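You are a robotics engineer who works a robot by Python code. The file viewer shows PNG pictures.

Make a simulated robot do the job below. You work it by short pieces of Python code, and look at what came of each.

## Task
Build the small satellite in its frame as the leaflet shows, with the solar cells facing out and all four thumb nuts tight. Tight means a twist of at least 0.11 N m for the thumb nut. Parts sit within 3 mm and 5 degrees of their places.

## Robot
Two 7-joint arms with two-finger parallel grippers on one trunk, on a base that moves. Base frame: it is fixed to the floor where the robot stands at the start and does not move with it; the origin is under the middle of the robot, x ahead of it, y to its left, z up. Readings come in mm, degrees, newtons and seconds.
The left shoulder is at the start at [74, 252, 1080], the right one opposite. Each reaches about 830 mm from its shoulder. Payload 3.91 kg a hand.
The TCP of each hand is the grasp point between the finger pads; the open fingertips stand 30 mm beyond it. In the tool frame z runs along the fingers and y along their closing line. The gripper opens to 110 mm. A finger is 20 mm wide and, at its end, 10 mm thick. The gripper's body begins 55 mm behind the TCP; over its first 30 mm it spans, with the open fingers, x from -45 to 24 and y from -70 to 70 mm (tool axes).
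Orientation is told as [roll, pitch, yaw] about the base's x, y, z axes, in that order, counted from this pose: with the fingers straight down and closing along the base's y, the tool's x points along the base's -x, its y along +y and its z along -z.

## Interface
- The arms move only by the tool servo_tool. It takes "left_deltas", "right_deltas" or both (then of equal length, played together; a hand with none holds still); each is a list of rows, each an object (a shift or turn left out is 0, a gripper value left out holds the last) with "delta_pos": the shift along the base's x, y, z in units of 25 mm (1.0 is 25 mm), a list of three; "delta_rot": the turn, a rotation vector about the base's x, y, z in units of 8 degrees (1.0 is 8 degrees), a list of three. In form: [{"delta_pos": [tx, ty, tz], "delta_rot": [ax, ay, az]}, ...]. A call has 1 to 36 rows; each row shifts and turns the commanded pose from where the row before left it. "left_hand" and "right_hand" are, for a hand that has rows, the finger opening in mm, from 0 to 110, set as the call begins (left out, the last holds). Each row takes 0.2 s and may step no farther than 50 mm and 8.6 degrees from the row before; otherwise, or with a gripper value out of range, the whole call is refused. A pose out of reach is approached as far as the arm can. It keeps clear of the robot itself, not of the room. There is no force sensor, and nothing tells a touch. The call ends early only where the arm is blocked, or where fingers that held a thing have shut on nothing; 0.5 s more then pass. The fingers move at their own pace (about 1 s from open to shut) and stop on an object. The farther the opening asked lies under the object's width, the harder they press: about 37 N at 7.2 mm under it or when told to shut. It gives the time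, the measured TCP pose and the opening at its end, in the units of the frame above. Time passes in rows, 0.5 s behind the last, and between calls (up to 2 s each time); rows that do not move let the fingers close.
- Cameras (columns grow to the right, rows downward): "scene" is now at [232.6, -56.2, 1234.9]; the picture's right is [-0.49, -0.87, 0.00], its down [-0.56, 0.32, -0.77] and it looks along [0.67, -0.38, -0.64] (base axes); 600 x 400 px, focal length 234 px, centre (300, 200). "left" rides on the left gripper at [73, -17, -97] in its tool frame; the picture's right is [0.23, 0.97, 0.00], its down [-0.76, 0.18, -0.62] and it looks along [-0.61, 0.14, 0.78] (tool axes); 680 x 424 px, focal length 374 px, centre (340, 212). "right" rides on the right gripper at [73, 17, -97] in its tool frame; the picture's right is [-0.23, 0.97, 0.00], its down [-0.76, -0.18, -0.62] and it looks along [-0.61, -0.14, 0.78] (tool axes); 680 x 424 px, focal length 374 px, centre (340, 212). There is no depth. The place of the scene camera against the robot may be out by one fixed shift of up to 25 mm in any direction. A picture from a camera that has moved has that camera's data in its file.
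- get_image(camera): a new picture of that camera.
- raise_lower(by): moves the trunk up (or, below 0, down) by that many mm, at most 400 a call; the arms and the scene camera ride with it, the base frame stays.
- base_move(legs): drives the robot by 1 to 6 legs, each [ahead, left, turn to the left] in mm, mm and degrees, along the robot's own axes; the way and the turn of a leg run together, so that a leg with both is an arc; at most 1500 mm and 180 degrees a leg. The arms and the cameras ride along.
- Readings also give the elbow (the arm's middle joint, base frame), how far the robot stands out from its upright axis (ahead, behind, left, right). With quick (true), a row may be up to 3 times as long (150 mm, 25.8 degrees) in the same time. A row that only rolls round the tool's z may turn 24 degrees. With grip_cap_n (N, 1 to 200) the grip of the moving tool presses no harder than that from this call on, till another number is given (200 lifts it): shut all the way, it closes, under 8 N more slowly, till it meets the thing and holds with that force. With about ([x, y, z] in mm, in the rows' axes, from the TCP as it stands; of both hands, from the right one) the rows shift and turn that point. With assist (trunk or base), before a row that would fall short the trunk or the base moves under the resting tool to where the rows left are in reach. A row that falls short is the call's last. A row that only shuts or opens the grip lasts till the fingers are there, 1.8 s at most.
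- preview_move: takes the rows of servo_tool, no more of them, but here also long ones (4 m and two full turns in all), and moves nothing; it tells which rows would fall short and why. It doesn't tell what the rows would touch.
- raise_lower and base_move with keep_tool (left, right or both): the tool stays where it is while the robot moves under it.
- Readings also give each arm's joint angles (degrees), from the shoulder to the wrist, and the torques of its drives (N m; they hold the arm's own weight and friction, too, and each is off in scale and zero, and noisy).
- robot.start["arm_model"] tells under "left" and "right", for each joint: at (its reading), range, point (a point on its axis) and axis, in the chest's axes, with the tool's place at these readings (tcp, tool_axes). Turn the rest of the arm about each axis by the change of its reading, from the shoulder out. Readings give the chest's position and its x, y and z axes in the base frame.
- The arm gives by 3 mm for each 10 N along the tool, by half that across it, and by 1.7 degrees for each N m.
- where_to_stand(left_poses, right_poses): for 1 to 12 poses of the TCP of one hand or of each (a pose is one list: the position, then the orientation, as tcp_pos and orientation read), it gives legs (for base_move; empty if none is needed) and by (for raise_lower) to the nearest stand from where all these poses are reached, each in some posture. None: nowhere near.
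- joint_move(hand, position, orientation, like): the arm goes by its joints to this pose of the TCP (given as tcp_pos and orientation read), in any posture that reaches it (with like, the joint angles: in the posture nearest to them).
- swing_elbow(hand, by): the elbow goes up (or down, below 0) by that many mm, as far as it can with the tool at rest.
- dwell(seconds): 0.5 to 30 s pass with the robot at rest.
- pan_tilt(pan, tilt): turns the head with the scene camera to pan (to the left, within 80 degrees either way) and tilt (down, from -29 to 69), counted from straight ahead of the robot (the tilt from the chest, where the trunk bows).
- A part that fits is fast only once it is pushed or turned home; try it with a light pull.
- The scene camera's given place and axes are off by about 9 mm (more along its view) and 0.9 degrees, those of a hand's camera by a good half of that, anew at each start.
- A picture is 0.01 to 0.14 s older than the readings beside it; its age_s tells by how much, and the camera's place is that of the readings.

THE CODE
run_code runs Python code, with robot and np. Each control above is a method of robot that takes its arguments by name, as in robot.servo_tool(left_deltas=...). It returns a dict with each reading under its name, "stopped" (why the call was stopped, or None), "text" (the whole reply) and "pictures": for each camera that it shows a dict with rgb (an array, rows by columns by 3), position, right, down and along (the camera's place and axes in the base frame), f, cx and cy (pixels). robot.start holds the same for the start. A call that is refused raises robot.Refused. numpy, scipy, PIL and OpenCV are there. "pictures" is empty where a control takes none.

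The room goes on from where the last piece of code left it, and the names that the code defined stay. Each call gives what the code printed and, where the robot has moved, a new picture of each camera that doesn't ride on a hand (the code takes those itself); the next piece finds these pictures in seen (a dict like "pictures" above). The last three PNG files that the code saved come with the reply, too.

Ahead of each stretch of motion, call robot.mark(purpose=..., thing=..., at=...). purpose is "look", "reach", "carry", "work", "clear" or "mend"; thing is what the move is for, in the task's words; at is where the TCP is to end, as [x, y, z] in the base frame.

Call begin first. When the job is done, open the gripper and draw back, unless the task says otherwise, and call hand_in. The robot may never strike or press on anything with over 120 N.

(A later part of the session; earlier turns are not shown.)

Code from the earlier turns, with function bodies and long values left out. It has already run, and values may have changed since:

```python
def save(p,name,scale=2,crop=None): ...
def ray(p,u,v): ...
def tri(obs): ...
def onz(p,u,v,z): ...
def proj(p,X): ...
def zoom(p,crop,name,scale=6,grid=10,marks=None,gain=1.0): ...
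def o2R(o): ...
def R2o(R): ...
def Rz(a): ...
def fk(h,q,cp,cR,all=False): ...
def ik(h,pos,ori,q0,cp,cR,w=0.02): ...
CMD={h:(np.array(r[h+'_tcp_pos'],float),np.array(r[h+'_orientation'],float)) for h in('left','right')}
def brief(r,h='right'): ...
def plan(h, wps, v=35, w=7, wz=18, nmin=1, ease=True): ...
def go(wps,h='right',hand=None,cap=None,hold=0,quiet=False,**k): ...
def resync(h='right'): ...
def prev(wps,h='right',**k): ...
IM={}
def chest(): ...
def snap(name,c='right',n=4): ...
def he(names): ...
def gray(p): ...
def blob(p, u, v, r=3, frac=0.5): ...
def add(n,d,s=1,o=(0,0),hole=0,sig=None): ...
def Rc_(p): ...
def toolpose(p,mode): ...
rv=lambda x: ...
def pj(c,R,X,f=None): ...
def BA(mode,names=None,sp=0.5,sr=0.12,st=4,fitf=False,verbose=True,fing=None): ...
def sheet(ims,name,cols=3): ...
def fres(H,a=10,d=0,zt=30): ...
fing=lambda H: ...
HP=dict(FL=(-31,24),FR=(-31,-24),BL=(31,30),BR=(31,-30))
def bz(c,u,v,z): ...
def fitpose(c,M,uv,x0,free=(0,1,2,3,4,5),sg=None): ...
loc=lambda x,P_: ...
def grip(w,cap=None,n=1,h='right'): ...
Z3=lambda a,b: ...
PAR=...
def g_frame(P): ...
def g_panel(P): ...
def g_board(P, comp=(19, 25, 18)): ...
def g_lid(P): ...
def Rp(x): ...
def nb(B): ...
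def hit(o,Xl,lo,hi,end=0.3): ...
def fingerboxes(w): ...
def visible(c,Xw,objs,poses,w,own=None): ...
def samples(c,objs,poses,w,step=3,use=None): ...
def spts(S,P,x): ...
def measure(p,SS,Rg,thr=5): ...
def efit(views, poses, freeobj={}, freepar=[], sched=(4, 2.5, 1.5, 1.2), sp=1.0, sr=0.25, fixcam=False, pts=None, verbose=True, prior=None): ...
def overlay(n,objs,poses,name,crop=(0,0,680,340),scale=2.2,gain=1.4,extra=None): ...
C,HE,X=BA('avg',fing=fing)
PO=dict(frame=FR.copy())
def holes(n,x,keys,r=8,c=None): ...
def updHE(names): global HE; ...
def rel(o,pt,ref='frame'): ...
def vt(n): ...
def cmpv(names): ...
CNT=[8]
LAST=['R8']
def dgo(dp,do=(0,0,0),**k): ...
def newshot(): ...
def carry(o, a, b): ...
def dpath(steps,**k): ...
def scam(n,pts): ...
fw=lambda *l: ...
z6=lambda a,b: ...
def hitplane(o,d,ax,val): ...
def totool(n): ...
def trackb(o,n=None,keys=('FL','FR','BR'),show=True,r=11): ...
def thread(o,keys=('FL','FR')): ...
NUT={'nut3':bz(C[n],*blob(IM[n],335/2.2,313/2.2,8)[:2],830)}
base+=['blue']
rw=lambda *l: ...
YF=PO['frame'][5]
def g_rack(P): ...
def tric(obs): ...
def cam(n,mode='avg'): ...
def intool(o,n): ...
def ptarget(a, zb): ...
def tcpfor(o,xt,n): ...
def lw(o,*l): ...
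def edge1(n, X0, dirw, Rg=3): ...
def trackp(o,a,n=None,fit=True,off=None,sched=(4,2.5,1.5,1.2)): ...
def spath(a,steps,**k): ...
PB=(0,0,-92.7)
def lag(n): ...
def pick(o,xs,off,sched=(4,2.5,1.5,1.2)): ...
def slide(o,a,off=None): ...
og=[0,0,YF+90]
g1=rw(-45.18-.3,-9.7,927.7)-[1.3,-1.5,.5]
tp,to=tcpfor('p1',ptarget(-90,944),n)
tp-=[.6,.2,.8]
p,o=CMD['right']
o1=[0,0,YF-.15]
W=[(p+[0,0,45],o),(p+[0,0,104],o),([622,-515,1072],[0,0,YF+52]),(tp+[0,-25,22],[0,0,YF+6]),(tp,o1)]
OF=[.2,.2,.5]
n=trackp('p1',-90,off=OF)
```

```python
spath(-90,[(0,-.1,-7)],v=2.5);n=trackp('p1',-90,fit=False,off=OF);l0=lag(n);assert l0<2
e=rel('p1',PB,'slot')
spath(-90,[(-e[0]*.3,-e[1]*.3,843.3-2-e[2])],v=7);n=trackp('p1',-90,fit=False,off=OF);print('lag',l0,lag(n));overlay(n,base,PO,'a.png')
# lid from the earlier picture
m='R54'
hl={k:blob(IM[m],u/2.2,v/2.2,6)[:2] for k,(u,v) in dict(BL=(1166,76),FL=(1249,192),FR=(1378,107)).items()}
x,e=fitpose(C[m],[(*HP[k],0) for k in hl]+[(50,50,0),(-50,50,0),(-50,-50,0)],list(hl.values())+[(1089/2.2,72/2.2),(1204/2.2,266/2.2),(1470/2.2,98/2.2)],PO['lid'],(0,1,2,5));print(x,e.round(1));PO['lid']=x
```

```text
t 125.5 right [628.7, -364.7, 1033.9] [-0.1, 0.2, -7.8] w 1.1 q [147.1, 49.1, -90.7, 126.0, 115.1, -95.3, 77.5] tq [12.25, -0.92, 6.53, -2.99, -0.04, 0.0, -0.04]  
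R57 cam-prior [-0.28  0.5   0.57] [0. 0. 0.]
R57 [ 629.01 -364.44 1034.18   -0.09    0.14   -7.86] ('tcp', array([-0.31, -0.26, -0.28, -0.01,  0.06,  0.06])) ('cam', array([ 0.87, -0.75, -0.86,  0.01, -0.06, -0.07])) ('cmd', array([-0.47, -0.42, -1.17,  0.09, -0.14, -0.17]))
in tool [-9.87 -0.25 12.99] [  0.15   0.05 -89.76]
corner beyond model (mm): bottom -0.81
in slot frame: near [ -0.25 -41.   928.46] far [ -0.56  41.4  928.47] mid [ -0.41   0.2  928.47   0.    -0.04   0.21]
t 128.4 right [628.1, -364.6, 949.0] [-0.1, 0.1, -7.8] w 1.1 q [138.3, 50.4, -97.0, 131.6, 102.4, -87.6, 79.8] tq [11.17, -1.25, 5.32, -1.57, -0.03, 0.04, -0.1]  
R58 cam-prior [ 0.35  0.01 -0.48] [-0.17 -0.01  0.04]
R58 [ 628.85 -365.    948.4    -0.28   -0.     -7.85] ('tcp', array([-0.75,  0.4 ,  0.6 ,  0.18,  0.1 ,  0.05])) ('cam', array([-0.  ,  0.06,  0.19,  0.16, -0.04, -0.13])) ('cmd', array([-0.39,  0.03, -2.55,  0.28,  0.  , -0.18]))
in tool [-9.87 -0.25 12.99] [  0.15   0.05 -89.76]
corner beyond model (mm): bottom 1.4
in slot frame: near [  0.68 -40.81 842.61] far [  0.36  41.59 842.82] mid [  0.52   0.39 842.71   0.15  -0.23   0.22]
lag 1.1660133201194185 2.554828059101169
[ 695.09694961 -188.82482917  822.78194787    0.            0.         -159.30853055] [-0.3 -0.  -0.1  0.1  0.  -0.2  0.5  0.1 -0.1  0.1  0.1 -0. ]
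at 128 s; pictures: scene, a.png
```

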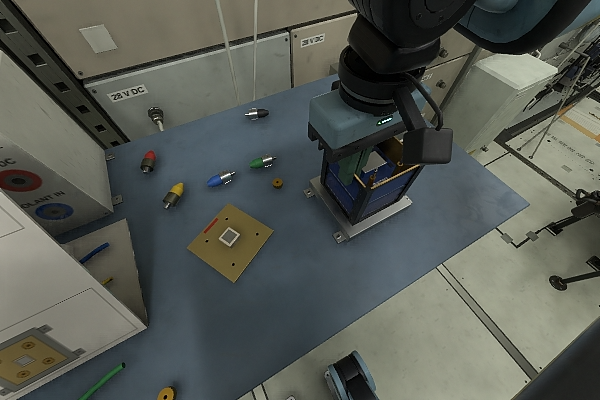

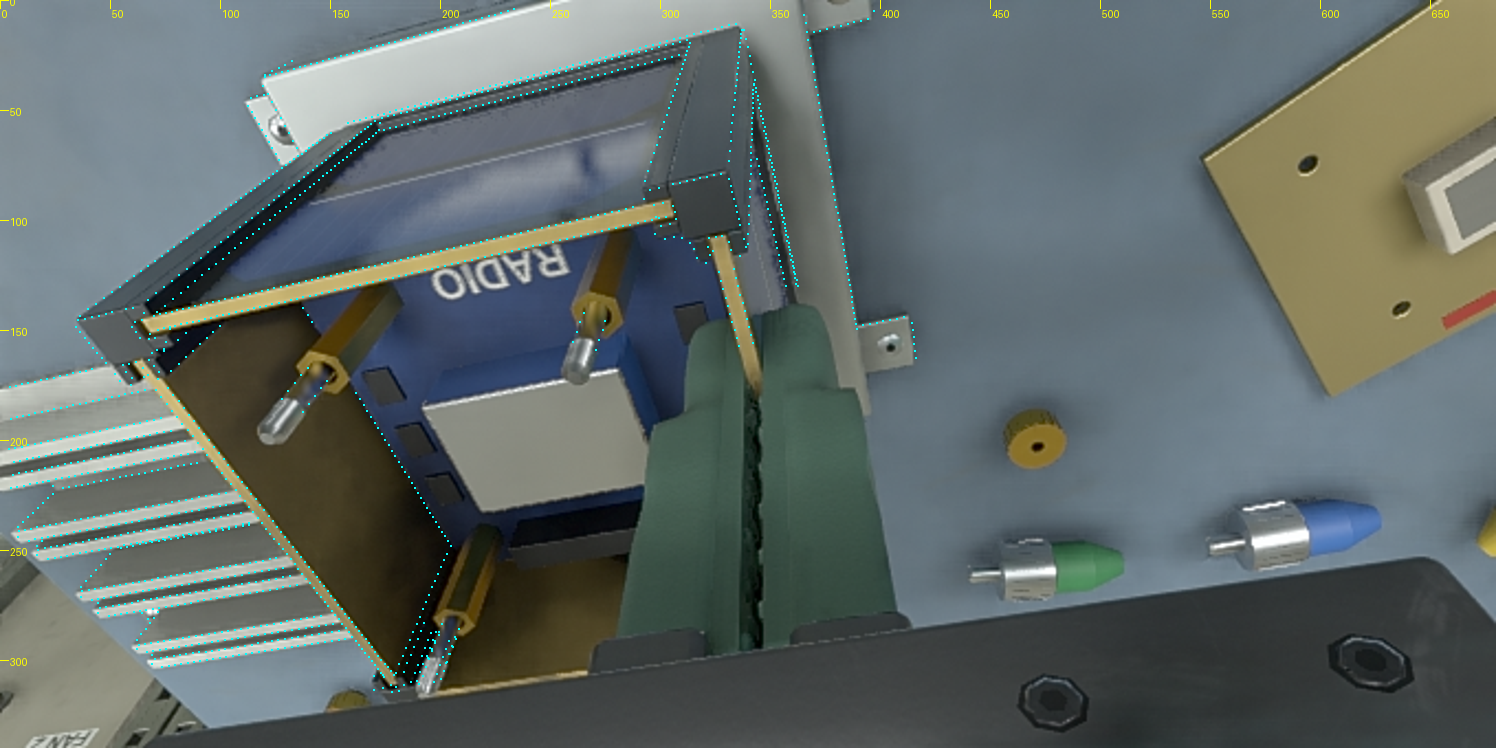

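```python
PO['p1']=ptarget(-90,843.2)
HE=(HE[0]+[1.2,.45,0],HE[1]);COFF=np.array([1.3,-.15,.3])
def newshot():
    CNT[0]+=1;n='R%d'%CNT[0];snap(n)['off']=COFF.copy();return n
L=PO['lid'];p,o=CMD['right'];ol=[0,0,L[5]+180];gl=np.array([L[0]-1.6,L[1],855])
W=[(p+[0,0,46],o),(p+[15,50,50],[0,0,0]),(gl+[-8,-20,85],ol),(gl+[0,0,40],ol)]
assert 'every row' in prev(W+[(gl,ol),(gl+[0,0,60],ol),([670,-270,1000],[0,0,90]),(fw(0,0,1000),[0,0,YF+180]),(fw(0,0,970),None)],v=25)['text']
robot.mark(purpose='clear',thing='solar panel',at=(p+[0,0,45]).tolist())
go([(p+[0,0,2],o)],hand=16,nmin=2)
go([(p+[0,0,24],o)],v=12)
robot.mark(purpose='reach',thing='lid',at=gl.tolist())
go(W,v=24,hand=42)
n=newshot();C[n]=cam(n)
efit({n:['lid']},PO,dict(lid=(0,1,2,5)),fixcam=True,sched=(5,3,1.5,1.2));cmpv([n]);overlay(n,['lid'],PO,'a.png');LAST[0]=n
zoom(snap('S12','scene'),(160,130,320,300),'b.png',6,gain=1.3)
```

```text
36 rows: every row is in reach
t 129.0 right [628.1, -364.6, 948.6] [-0.1, 0.0, -7.9] w 16.2 q [139.6, 50.3, -98.3, 131.7, 102.7, -86.8, 79.7] tq [12.5, -1.48, 6.71, -1.7, 0.11, -0.12, -0.11]  
t 129.8 right [628.3, -364.1, 970.7] [-0.1, 0.0, -7.9] w 16.2 q [141.6, 50.3, -96.1, 130.7, 106.2, -89.0, 79.2] tq [12.67, -1.0, 6.13, -2.27, 0.03, -0.03, -0.12]  
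t 132.6 right [694.7, -189.1, 895.5] [-0.1, 0.1, 21.1] w 42.1 q [131.2, 15.6, -99.1, 108.5, 97.3, -81.1, 62.4] tq [15.82, 0.53, 7.54, -1.06, 0.03, -0.09, -0.11]  
R59 cam-prior [0. 0. 0.] [0. 0. 0.] {'lid': (298, 0.21)}
lid [ 695.45 -187.87  822.74    0.      0.   -159.26]
R59 [ 695.46 -189.17  896.27   -0.08    0.12   21.04] ('tcp', array([-0.76,  0.07, -0.77, -0.02, -0.02,  0.06])) ('cam', array([-1.84,  0.23,  0.17,  0.02,  0.02, -0.06])) ('cmd', array([-1.96,  0.35, -1.27,  0.08, -0.12, -0.35]))
at 133 s; pictures: scene, a.png, b.png
```

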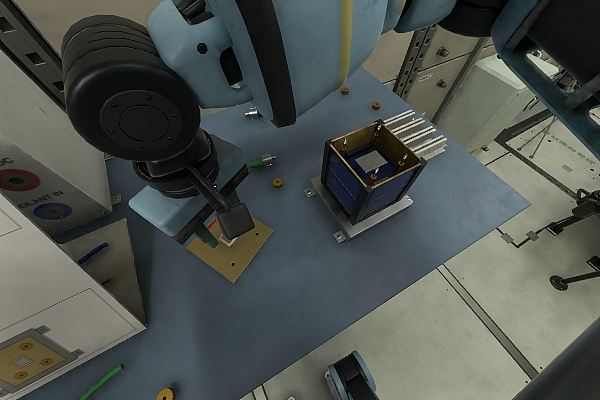

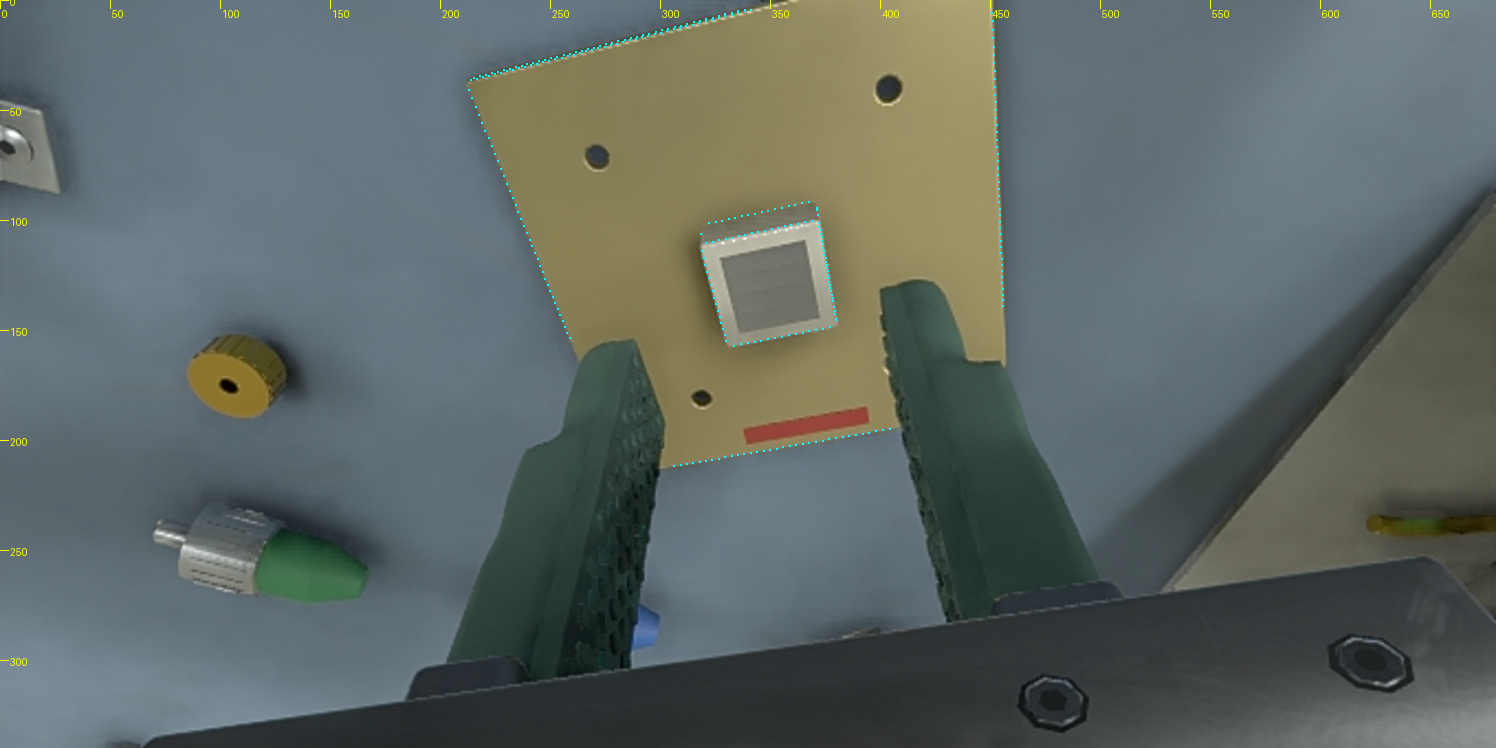

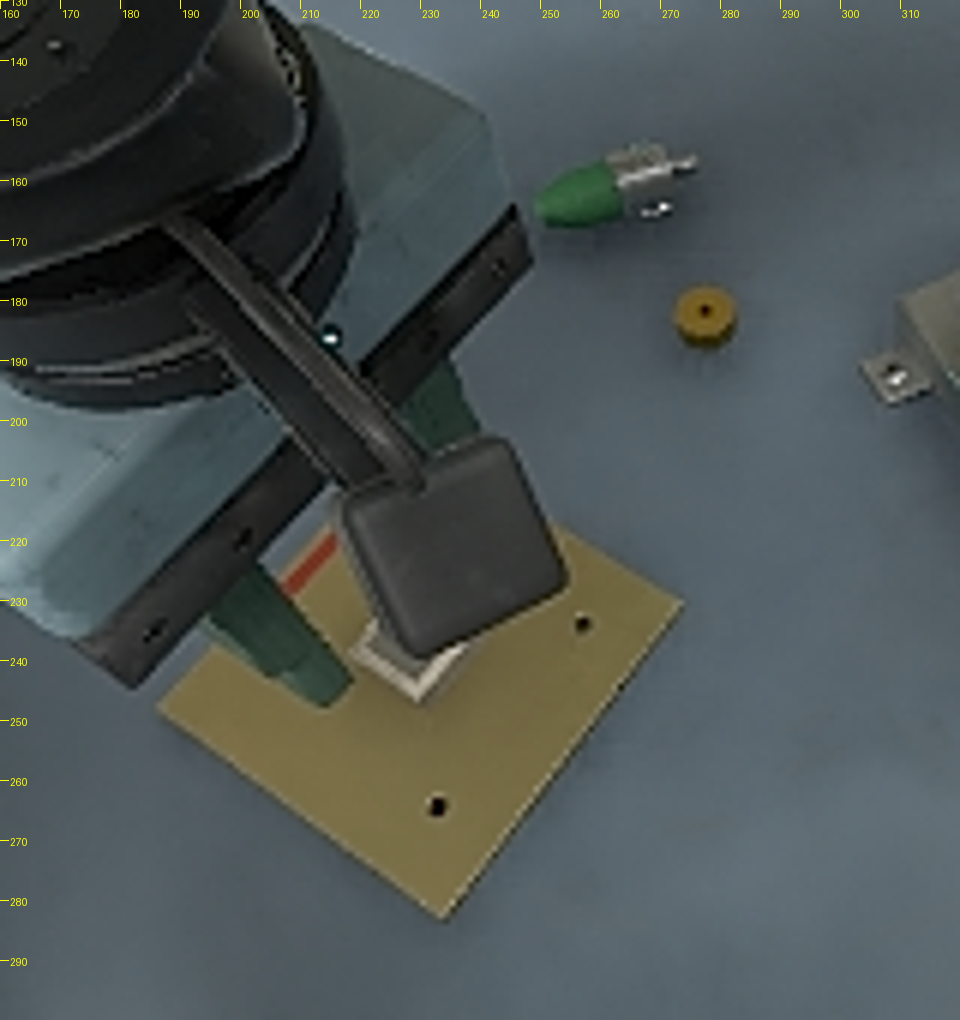

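```python
NUT['nut2']=bz(C['R59'],*blob(IM['R59'],229/2.2,386/2.2,8)[:2],830.5);print(NUT)
go([([693.5,-187.9,854.8],[0,0,20.55])],v=11)
r=grip(0,n=2);assert 21<r['right_width']<26
n=newshot();C[n]=cam(n)
efit({n:['lid']},PO,dict(lid=(0,1,2,5)),fixcam=True,sched=(6,3,1.5,1.2));cmpv([n]);overlay(n,['lid'],PO,'b.png');LAST[0]=n;print(intool('lid',n));NG=n
tp,to=tcpfor('lid',np.r_[fw(0,0,964),0,0,YF],n);print(tp,to);tp-=[1.7,0,1]
p,o=CMD['right'];o1=[0,0,to[2]%360]
W=[(p+[0,0,30],o),(p+[0,-25,115],[0,0,62]),([668,-310,1010],[0,0,120]),(tp+[3,12,10],[0,0,165]),(tp,o1)]
assert 'every row' in prev(W,v=25)['text']
robot.mark(purpose='carry',thing='lid',at=(tp-[0,0,24]).tolist())
go(W,v=25)
def trackl(n=None,sched=(5,3,1.5,1.2)):
    n=n or newshot();C[n]=cam(n);carry('lid',C[LAST[0]],C[n]);c0=C[n];x0=PO['lid'].copy()
    efit({n:base+['lid']},PO,dict(lid=range(6)),sp=.9,sr=.06,sched=sched);x1=PO['lid'].copy();PO['lid']=x0;carry('lid',c0,C[n]);LAST[0]=n
    print('slip',(x1-PO['lid']).round(2),'rel',rel('lid',(0,0,0)));cmpv([n]);overlay(n,base+['lid'],PO,'a.png');return n
n=trackl();zoom(snap('S13','scene'),(290,70,460,240),'c.png',7,gain=1.6)
```

```text
{'nut3': array([ 873.69883245, -602.34805456,  830.        ]), 'nut2': array([ 740.55712111, -310.47266523,  830.5       ])}
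t 133.6 right [694.3, -188.2, 855.4] [0.1, 0.2, 20.9] w 42.1 q [127.3, 15.0, -101.9, 108.2, 92.5, -78.5, 63.2] tq [16.29, 0.87, 7.14, -0.41, -0.1, 0.01, -0.02]  
t 134.4 right [693.1, -189.0, 856.4] [0.0, 0.2, 20.6] w 24.2 q [127.3, 15.0, -101.9, 108.2, 92.5, -78.5, 63.5] tq [16.01, 0.42, 7.77, -0.22, 0.09, -0.08, -0.15]  
R60 cam-prior [0. 0. 0.] [0. 0. 0.] {'lid': (351, 0.43)}
lid [ 695.21 -188.66  822.31    0.      0.   -159.27]
R60 [ 694.95 -188.98  856.28   -0.03    0.16   20.59] ('tcp', array([-1.85, -0.02,  0.12,  0.03,  0.04,  0.01])) ('cam', array([-0.75,  0.32, -0.72, -0.03, -0.04, -0.01])) ('cmd', array([-1.45,  1.08, -1.48,  0.03, -0.16, -0.04]))
(array([-0.44,  0.22, 33.97]), array([  -0.03,    0.16, -179.85]))
[ 632.47523286 -412.53468716  997.97192597] [ -0.02652492   0.15848019 172.0186107 ]
27 rows: every row is in reach
t 140.2 right [630.3, -411.3, 998.1] [-0.2, -0.1, 171.9] w 24.2 q [127.3, 57.3, -75.6, 128.5, 105.4, -103.0, -106.7] tq [12.37, 0.06, 6.84, -1.56, -0.07, 0.06, -0.09]  
R61 cam-prior [-0.26 -0.22 -0.87] [0.03 0.09 0.03] {'frame': (62, 0.16), 'rack': (5, 0.15), 'p3': (114, 0.16), 'lid': (355, 0.24)}
lid [ 630.81 -412.5   963.5    -1.15    0.72   -7.89]
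slip [ 0.02  0.48 -0.12 -1.26  0.28  0.01] rel [ -1.26  -0.47 963.62   0.11   0.44  -0.06]
R61 [ 631.41 -412.93  997.59   -0.14   -0.28  171.96] ('tcp', array([-1.11,  1.63,  0.51, -0.06,  0.18, -0.06])) ('cam', array([-0.63, -0.9 ,  0.37,  0.09,  0.01, -0.01])) ('cmd', array([-0.64,  0.4 , -0.62,  0.14,  0.28,  0.06]))
at 140 s; pictures: scene, b.png, a.png, c.png
```

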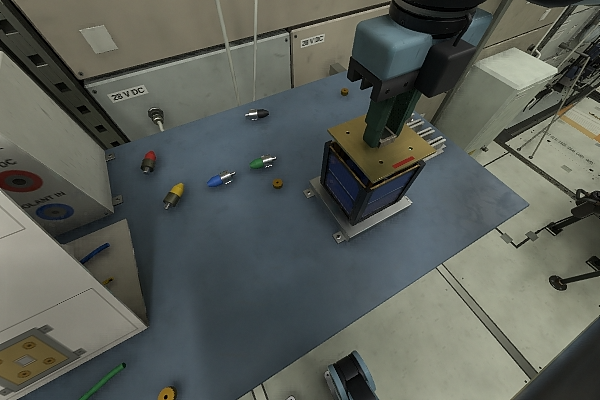

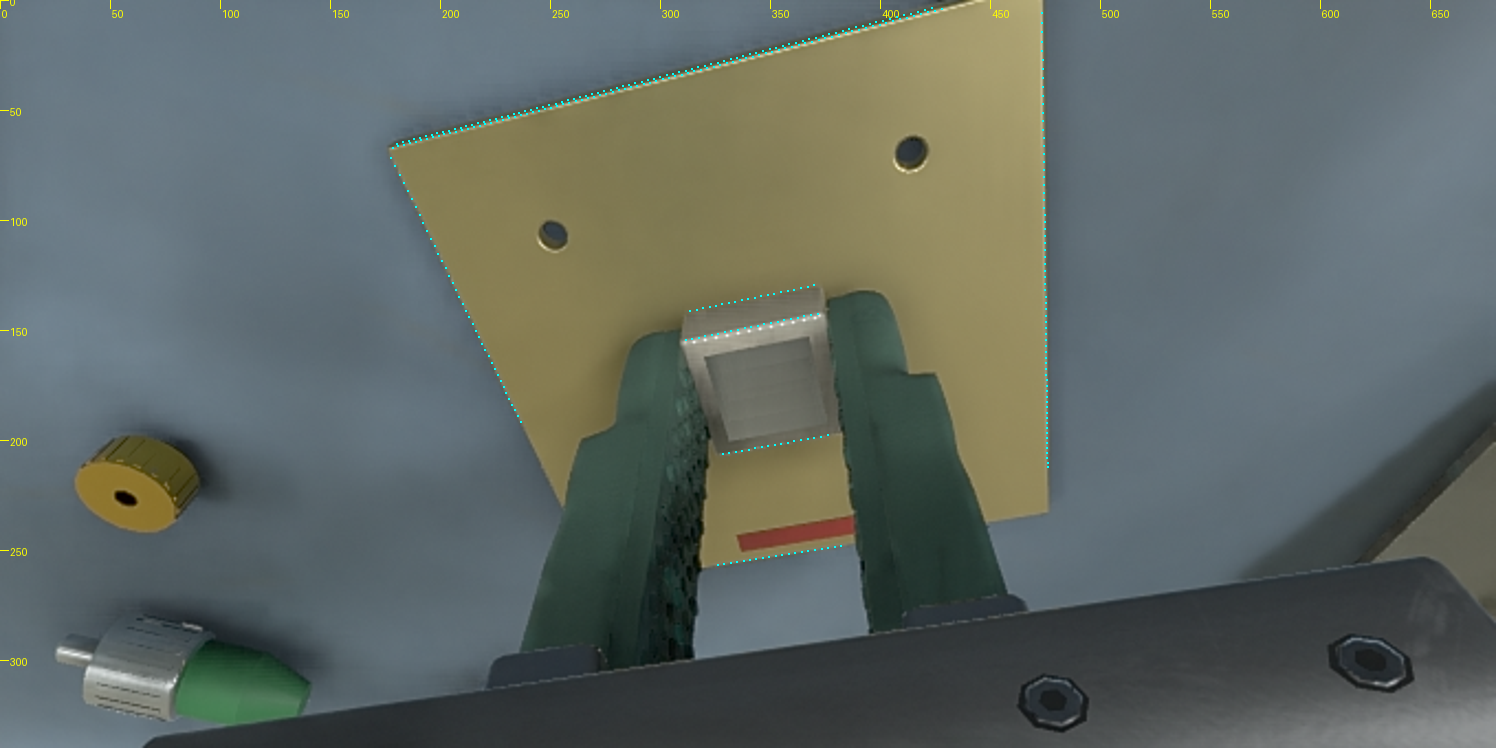

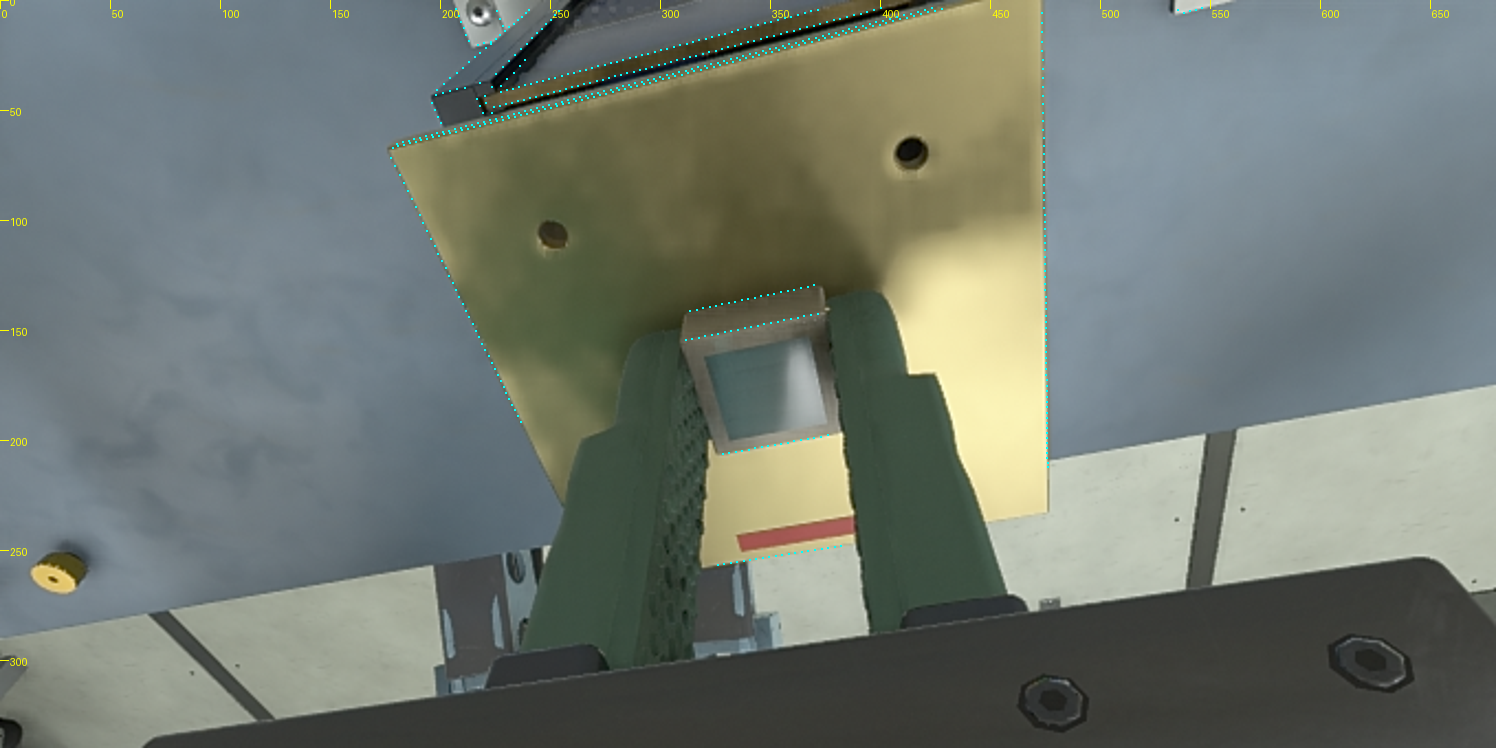

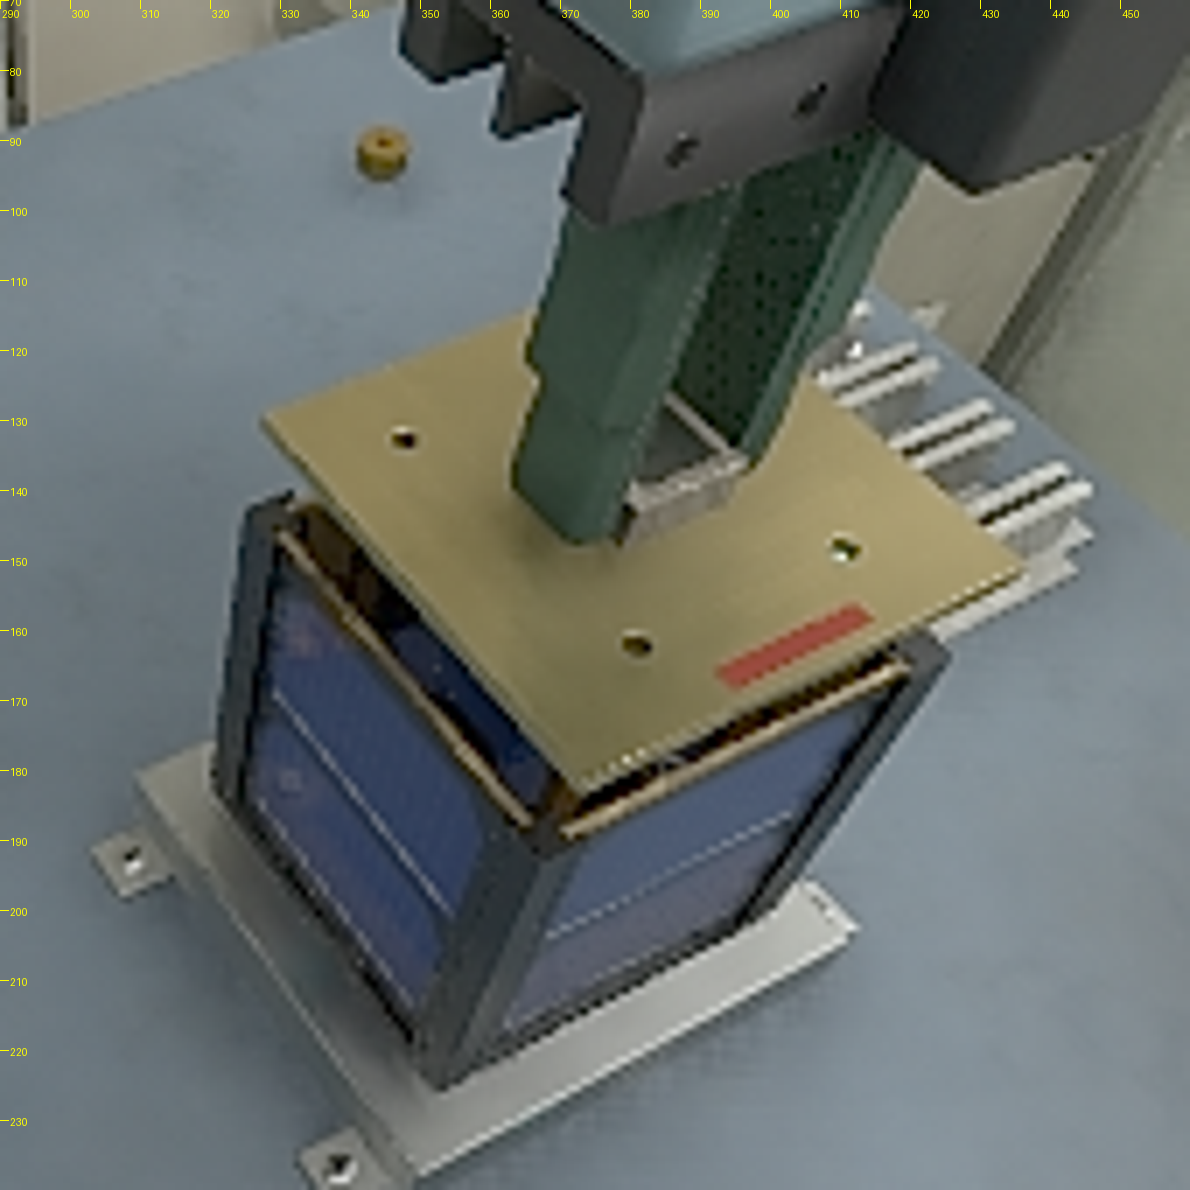

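```python
def holeview(n):
    ims=[]
    for k in('BL','BR'):
        u=pj(*C[n],lw('lid',*HP[k],0));i=u.round().astype(int)
        ims.append(zoom(IM[n],(i[0]-16,i[1]-16,i[0]+16,i[1]+16),None,20,marks=[u,pj(*C[n],fw(*HP[k],950))],gain=1.5))
    sheet(ims,'b.png',2)
dpath([(.8,.2,-10)],v=3.5);n=trackl();holeview(n)
```

```text
t 141.0 right [631.7, -413.0, 989.3] [-0.2, -0.1, 171.8] w 24.2 q [126.1, 57.4, -76.2, 128.9, 103.8, -102.2, -106.8] tq [12.58, 0.59, 6.39, -1.2, -0.09, 0.08, -0.08]  
R62 cam-prior [ 0.11 -0.47 -0.39] [0.   0.07 0.03] {'frame': (73, 0.14), 'rack': (14, 0.08), 'p3': (64, 0.27), 'lid': (356, 0.14)}
lid [ 632.01 -413.47  954.44    0.46    0.64   -7.98]
slip [-0.36  0.08 -0.64  0.23  0.21  0.06] rel [  0.38  -0.81 955.08   0.23   0.43  -0.21]
R62 [ 632.97 -413.57  989.05   -0.26   -0.27  171.81] ('tcp', array([-1.27,  0.57,  0.25,  0.06,  0.17, -0.01])) ('cam', array([-1.28,  0.72, -0.28, -0.07, -0.02, -0.04])) ('cmd', array([-1.38,  1.12, -2.07,  0.26,  0.27,  0.21]))
at 141 s; pictures: scene, a.png, b.png
```

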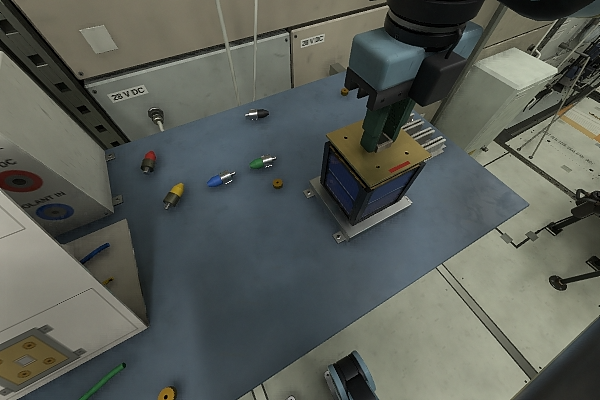

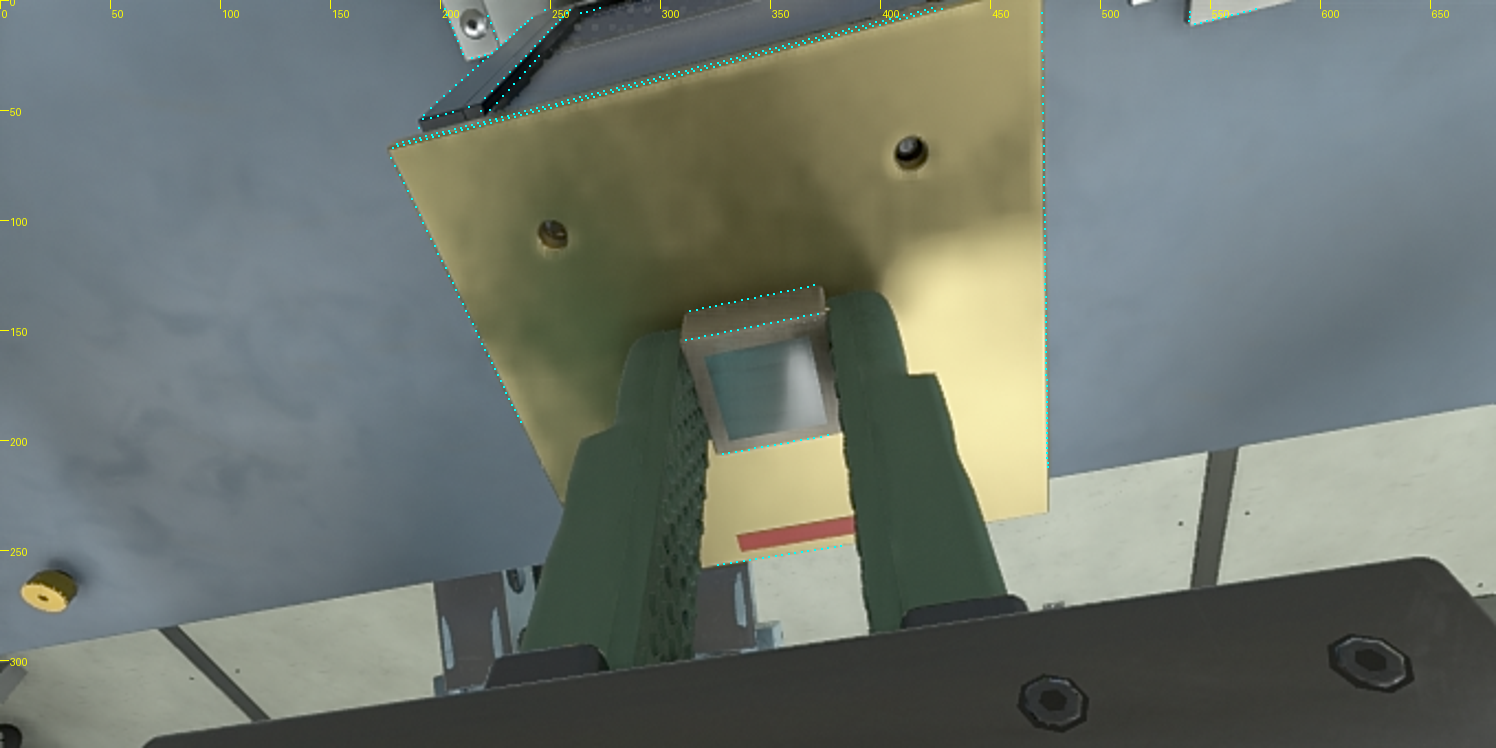

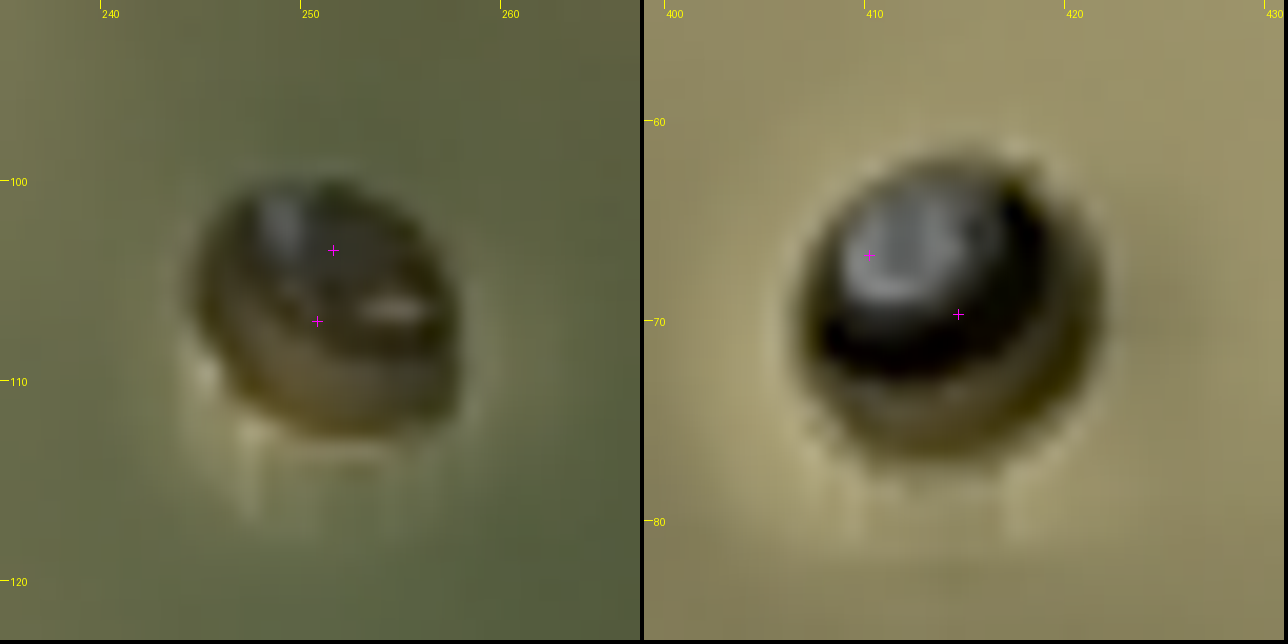

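```python
dpath([(0,.08,-6.5,0,0,.1)],v=1.8,ease=False);n=trackl();holeview(n);l0=lag(n);print(l0)
assert l0<2.8
e=rel('lid',(0,0,0))
dpath([(0,0,940-2-e[2])],v=2.2);n=trackl();print(lag(n))
zoom(snap('S14','scene'),(290,70,460,240),'c.png',7,gain=1.6)
```

```text
t 142.2 right [632.3, -412.8, 981.9] [0.0, -0.1, 172.2] w 24.2 q [125.3, 57.6, -76.4, 129.1, 102.9, -101.7, -107.4] tq [12.14, 0.29, 6.72, -1.33, -0.14, -0.05, -0.09]  
R63 cam-prior [-0.65  0.63  0.74] [-0.   -0.02  0.01] {'frame': (82, 0.08), 'rack': (26, 0.05), 'p3': (2, 0.11), 'lid': (356, 0.16)}
lid [ 632.18 -413.17  948.13    0.3     0.5    -7.54]
slip [-0.38  0.05 -0.66  0.29  0.21  0.06] rel [  0.52  -0.46 948.79   0.01   0.29   0.23]
R63 [ 633.1  -413.09  982.76   -0.04   -0.13  172.25] ('tcp', array([-0.8 ,  0.29, -0.86,  0.04,  0.03, -0.05])) ('cam', array([-0.57, -1.22, -1.16, -0.03, -0.08,  0.03])) ('cmd', array([-1.5 ,  0.73, -2.28,  0.04,  0.13, -0.13]))
2.284525100540236
t 143.3 right [632.3, -413.3, 976.3] [-0.1, 0.1, 172.3] w 24.2 q [124.4, 57.8, -76.7, 129.6, 101.7, -101.1, -107.4] tq [8.61, -1.0, 3.98, -0.67, -0.14, -0.02, -0.1]  
R64 cam-prior [-0.81  1.06  0.93] [-0.05 -0.03  0.04] {'frame': (90, 0.12), 'rack': (44, 0.07), 'p3': (7, 0.18), 'lid': (356, 0.14)}
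lid [ 632.12 -413.16  942.17    0.28    0.15   -7.52]
slip [-0.36  0.02 -0.65  0.3   0.17  0.03] rel [  0.44  -0.44 942.82  -0.02  -0.03   0.29]
R64 [ 632.84 -413.01  976.79   -0.      0.19  172.31] ('tcp', array([-0.54, -0.29, -0.49, -0.1 , -0.09, -0.01])) ('cam', array([-0.52, -1.26, -1.83, -0.  ,  0.  , -0.07])) ('cmd', array([-1.23,  0.65, -7.11,  0.  , -0.19, -0.19]))
7.107680314624417
at 143 s; pictures: scene, b.png, a.png, c.png
```

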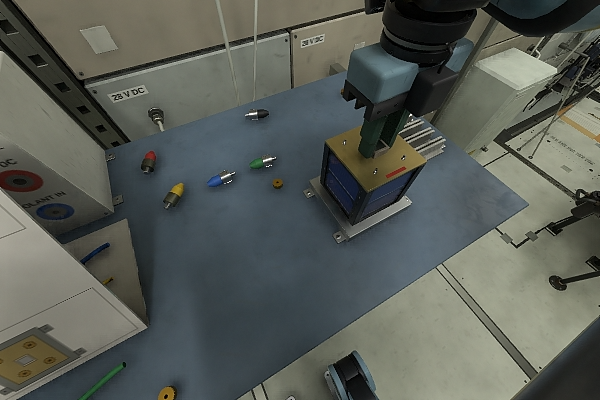

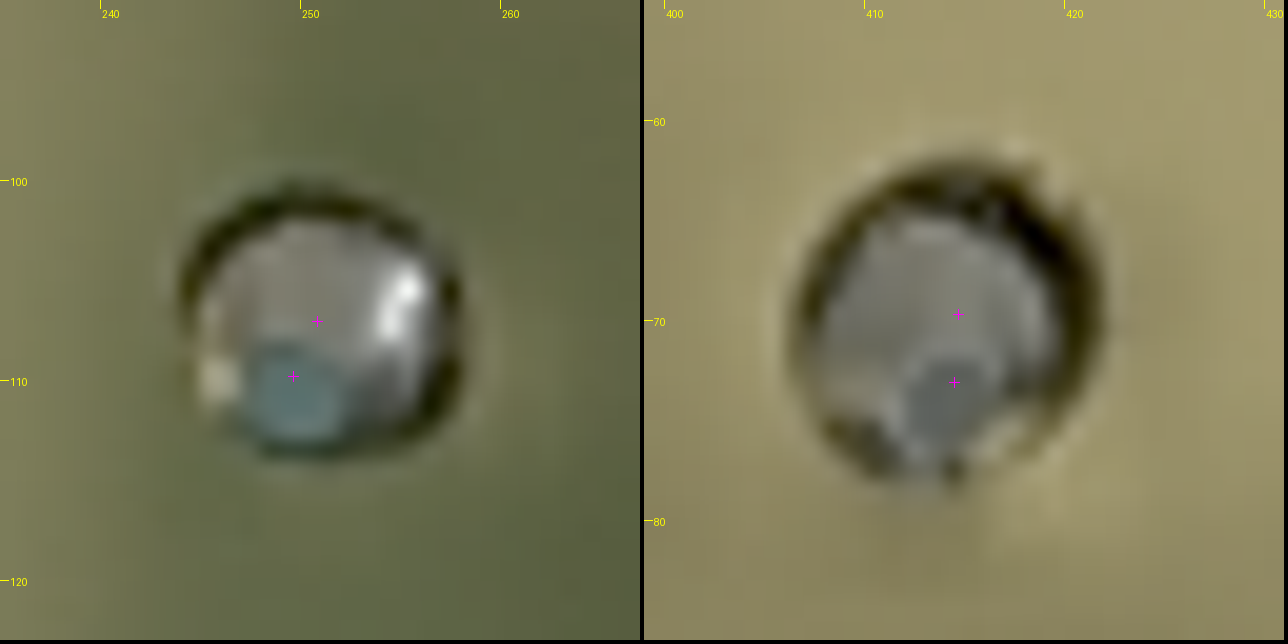

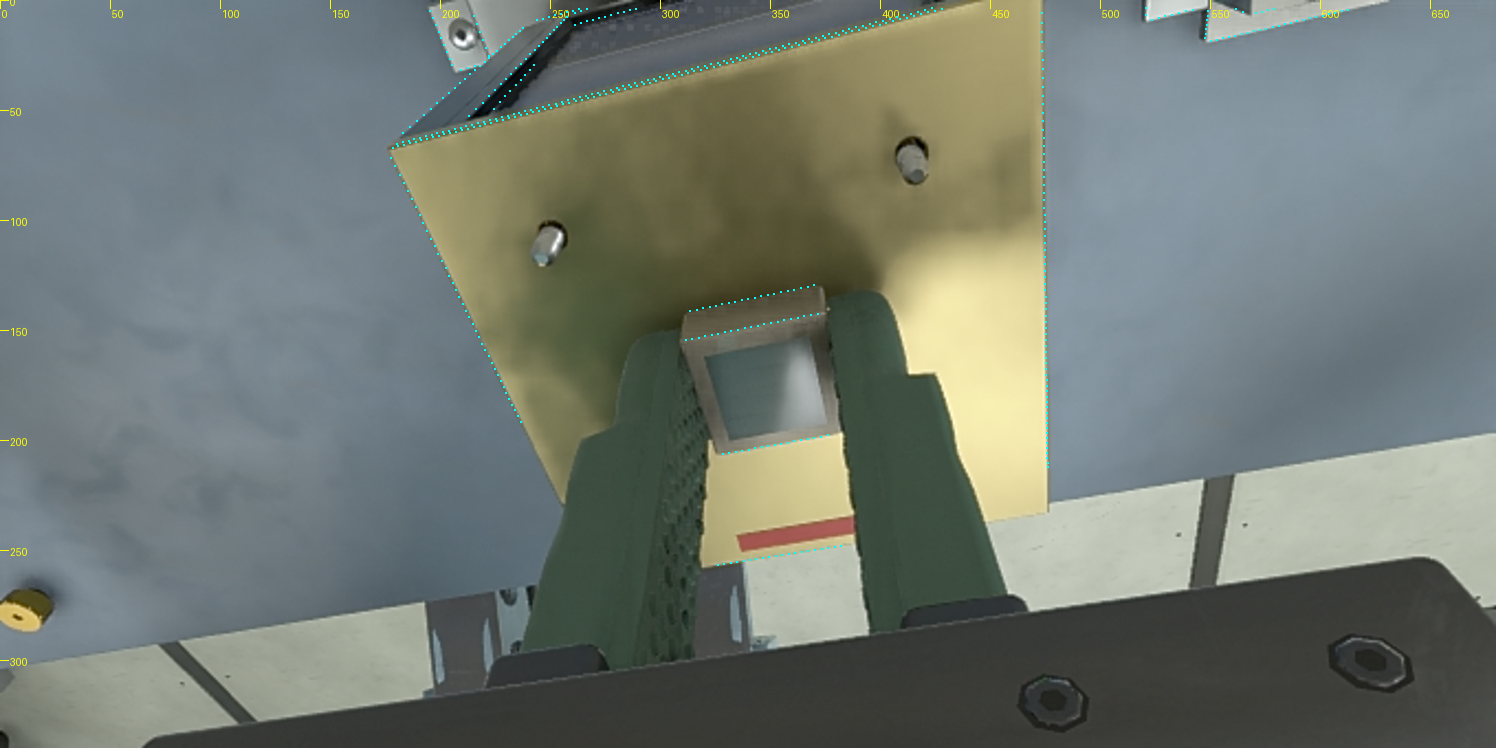

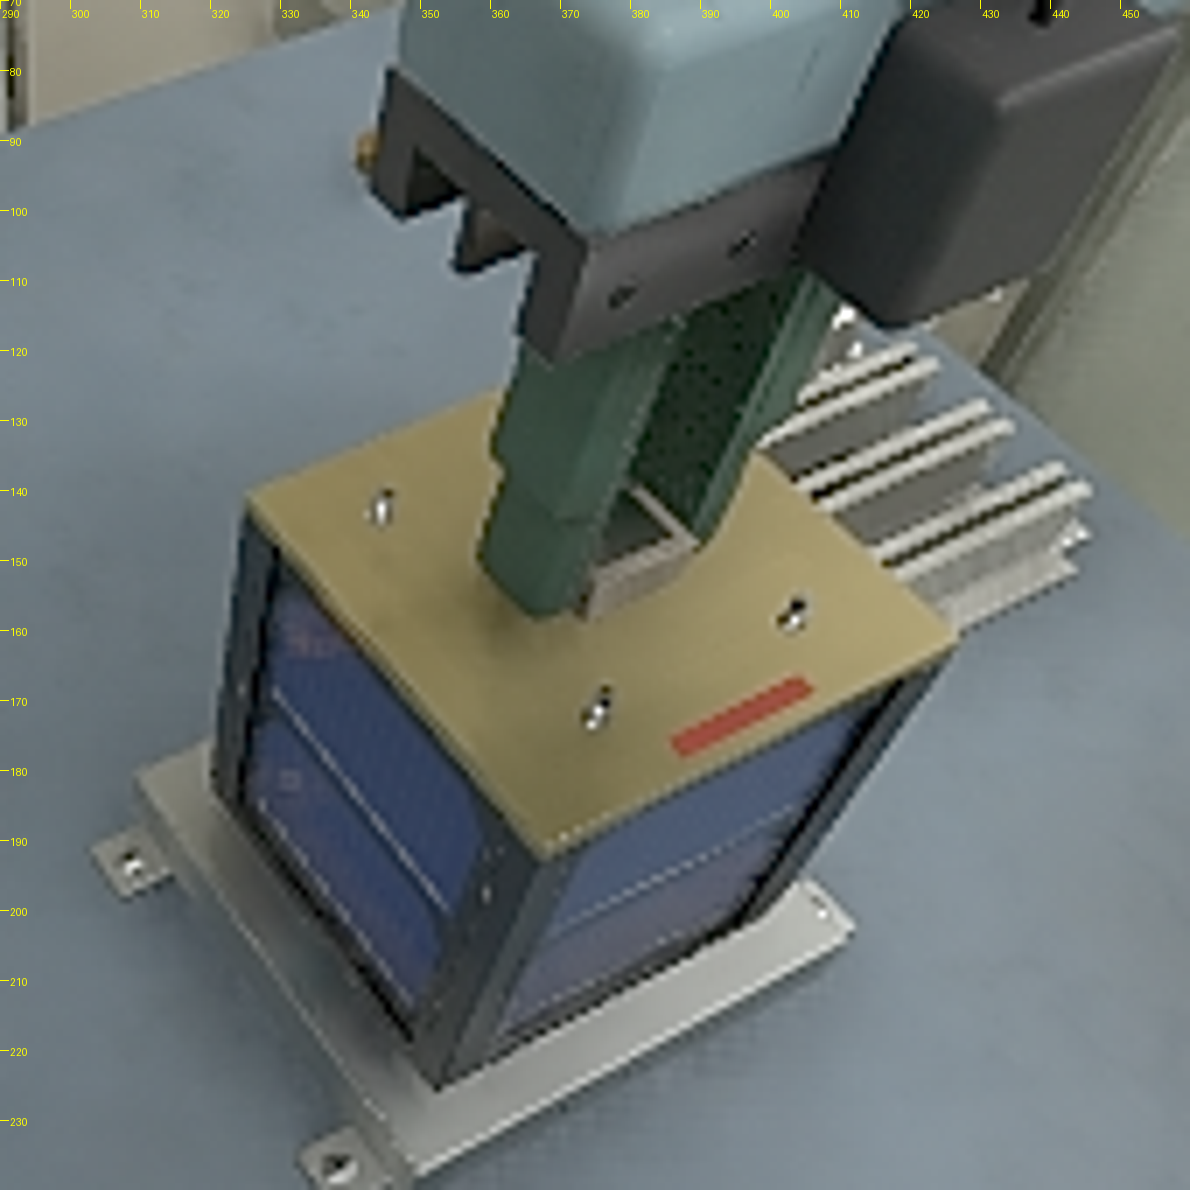

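```python
PAR['lt']=4;PO['lid']=np.r_[fw(.1,-.4,942),0,0,YF+.25];base=['frame','rack','p1','p2','p3','p4','lid']
p,o=CMD['right'];on=[0,0,215];gn=np.r_[NUT['nut2'][:2]-[1.3,-.5],851]
W=[(p+[0,0,24],o),(p+[50,50,28],[0,0,192]),(gn+[-4,-4,100],[0,0,212]),(gn+[0,0,30],on)]
assert 'every row' in prev(W+[(gn,on),(gn+[0,0,150],on),(fw(31,30,1000),[0,0,225])],v=25)['text']
robot.mark(purpose='clear',thing='lid',at=(p+[0,0,28]).tolist())
go([(p+[0,0,5],o)],hand=36,nmin=2)
robot.mark(purpose='reach',thing='thumb nut',at=gn.tolist())
go(W,v=22)
n=newshot();C[n]=cam(n);save(IM[n],'a.png',2.2);LAST[0]=n
sheet([zoom(IM['R24'],(75,150,160,225),None,8,gain=1.5),zoom(IM['R60'],(20,180,105,255),None,8,gain=1.5),zoom(IM['R17'],(0,280,85,355),None,8,gain=1.5),zoom(IM['R62'],(0,230,85,305),None,8,gain=1.5)],'b.png',2)
```

```text
26 rows: every row is in reach
t 144.2 right [632.2, -413.3, 976.3] [-0.1, 0.2, 172.3] w 35.7 q [124.4, 57.8, -76.6, 129.7, 101.8, -101.2, -107.3] tq [11.65, -0.09, 6.69, -1.16, -0.04, 0.01, -0.14]  
t 147.3 right [740.3, -310.5, 881.6] [-0.2, 0.1, -144.9] w 35.7 q [115.2, 33.1, -84.3, 107.2, 86.1, -93.6, -149.6] tq [16.64, 1.43, 8.34, 0.52, -0.05, 0.05, -0.14]
at 147 s; pictures: scene, a.png, b.png
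```

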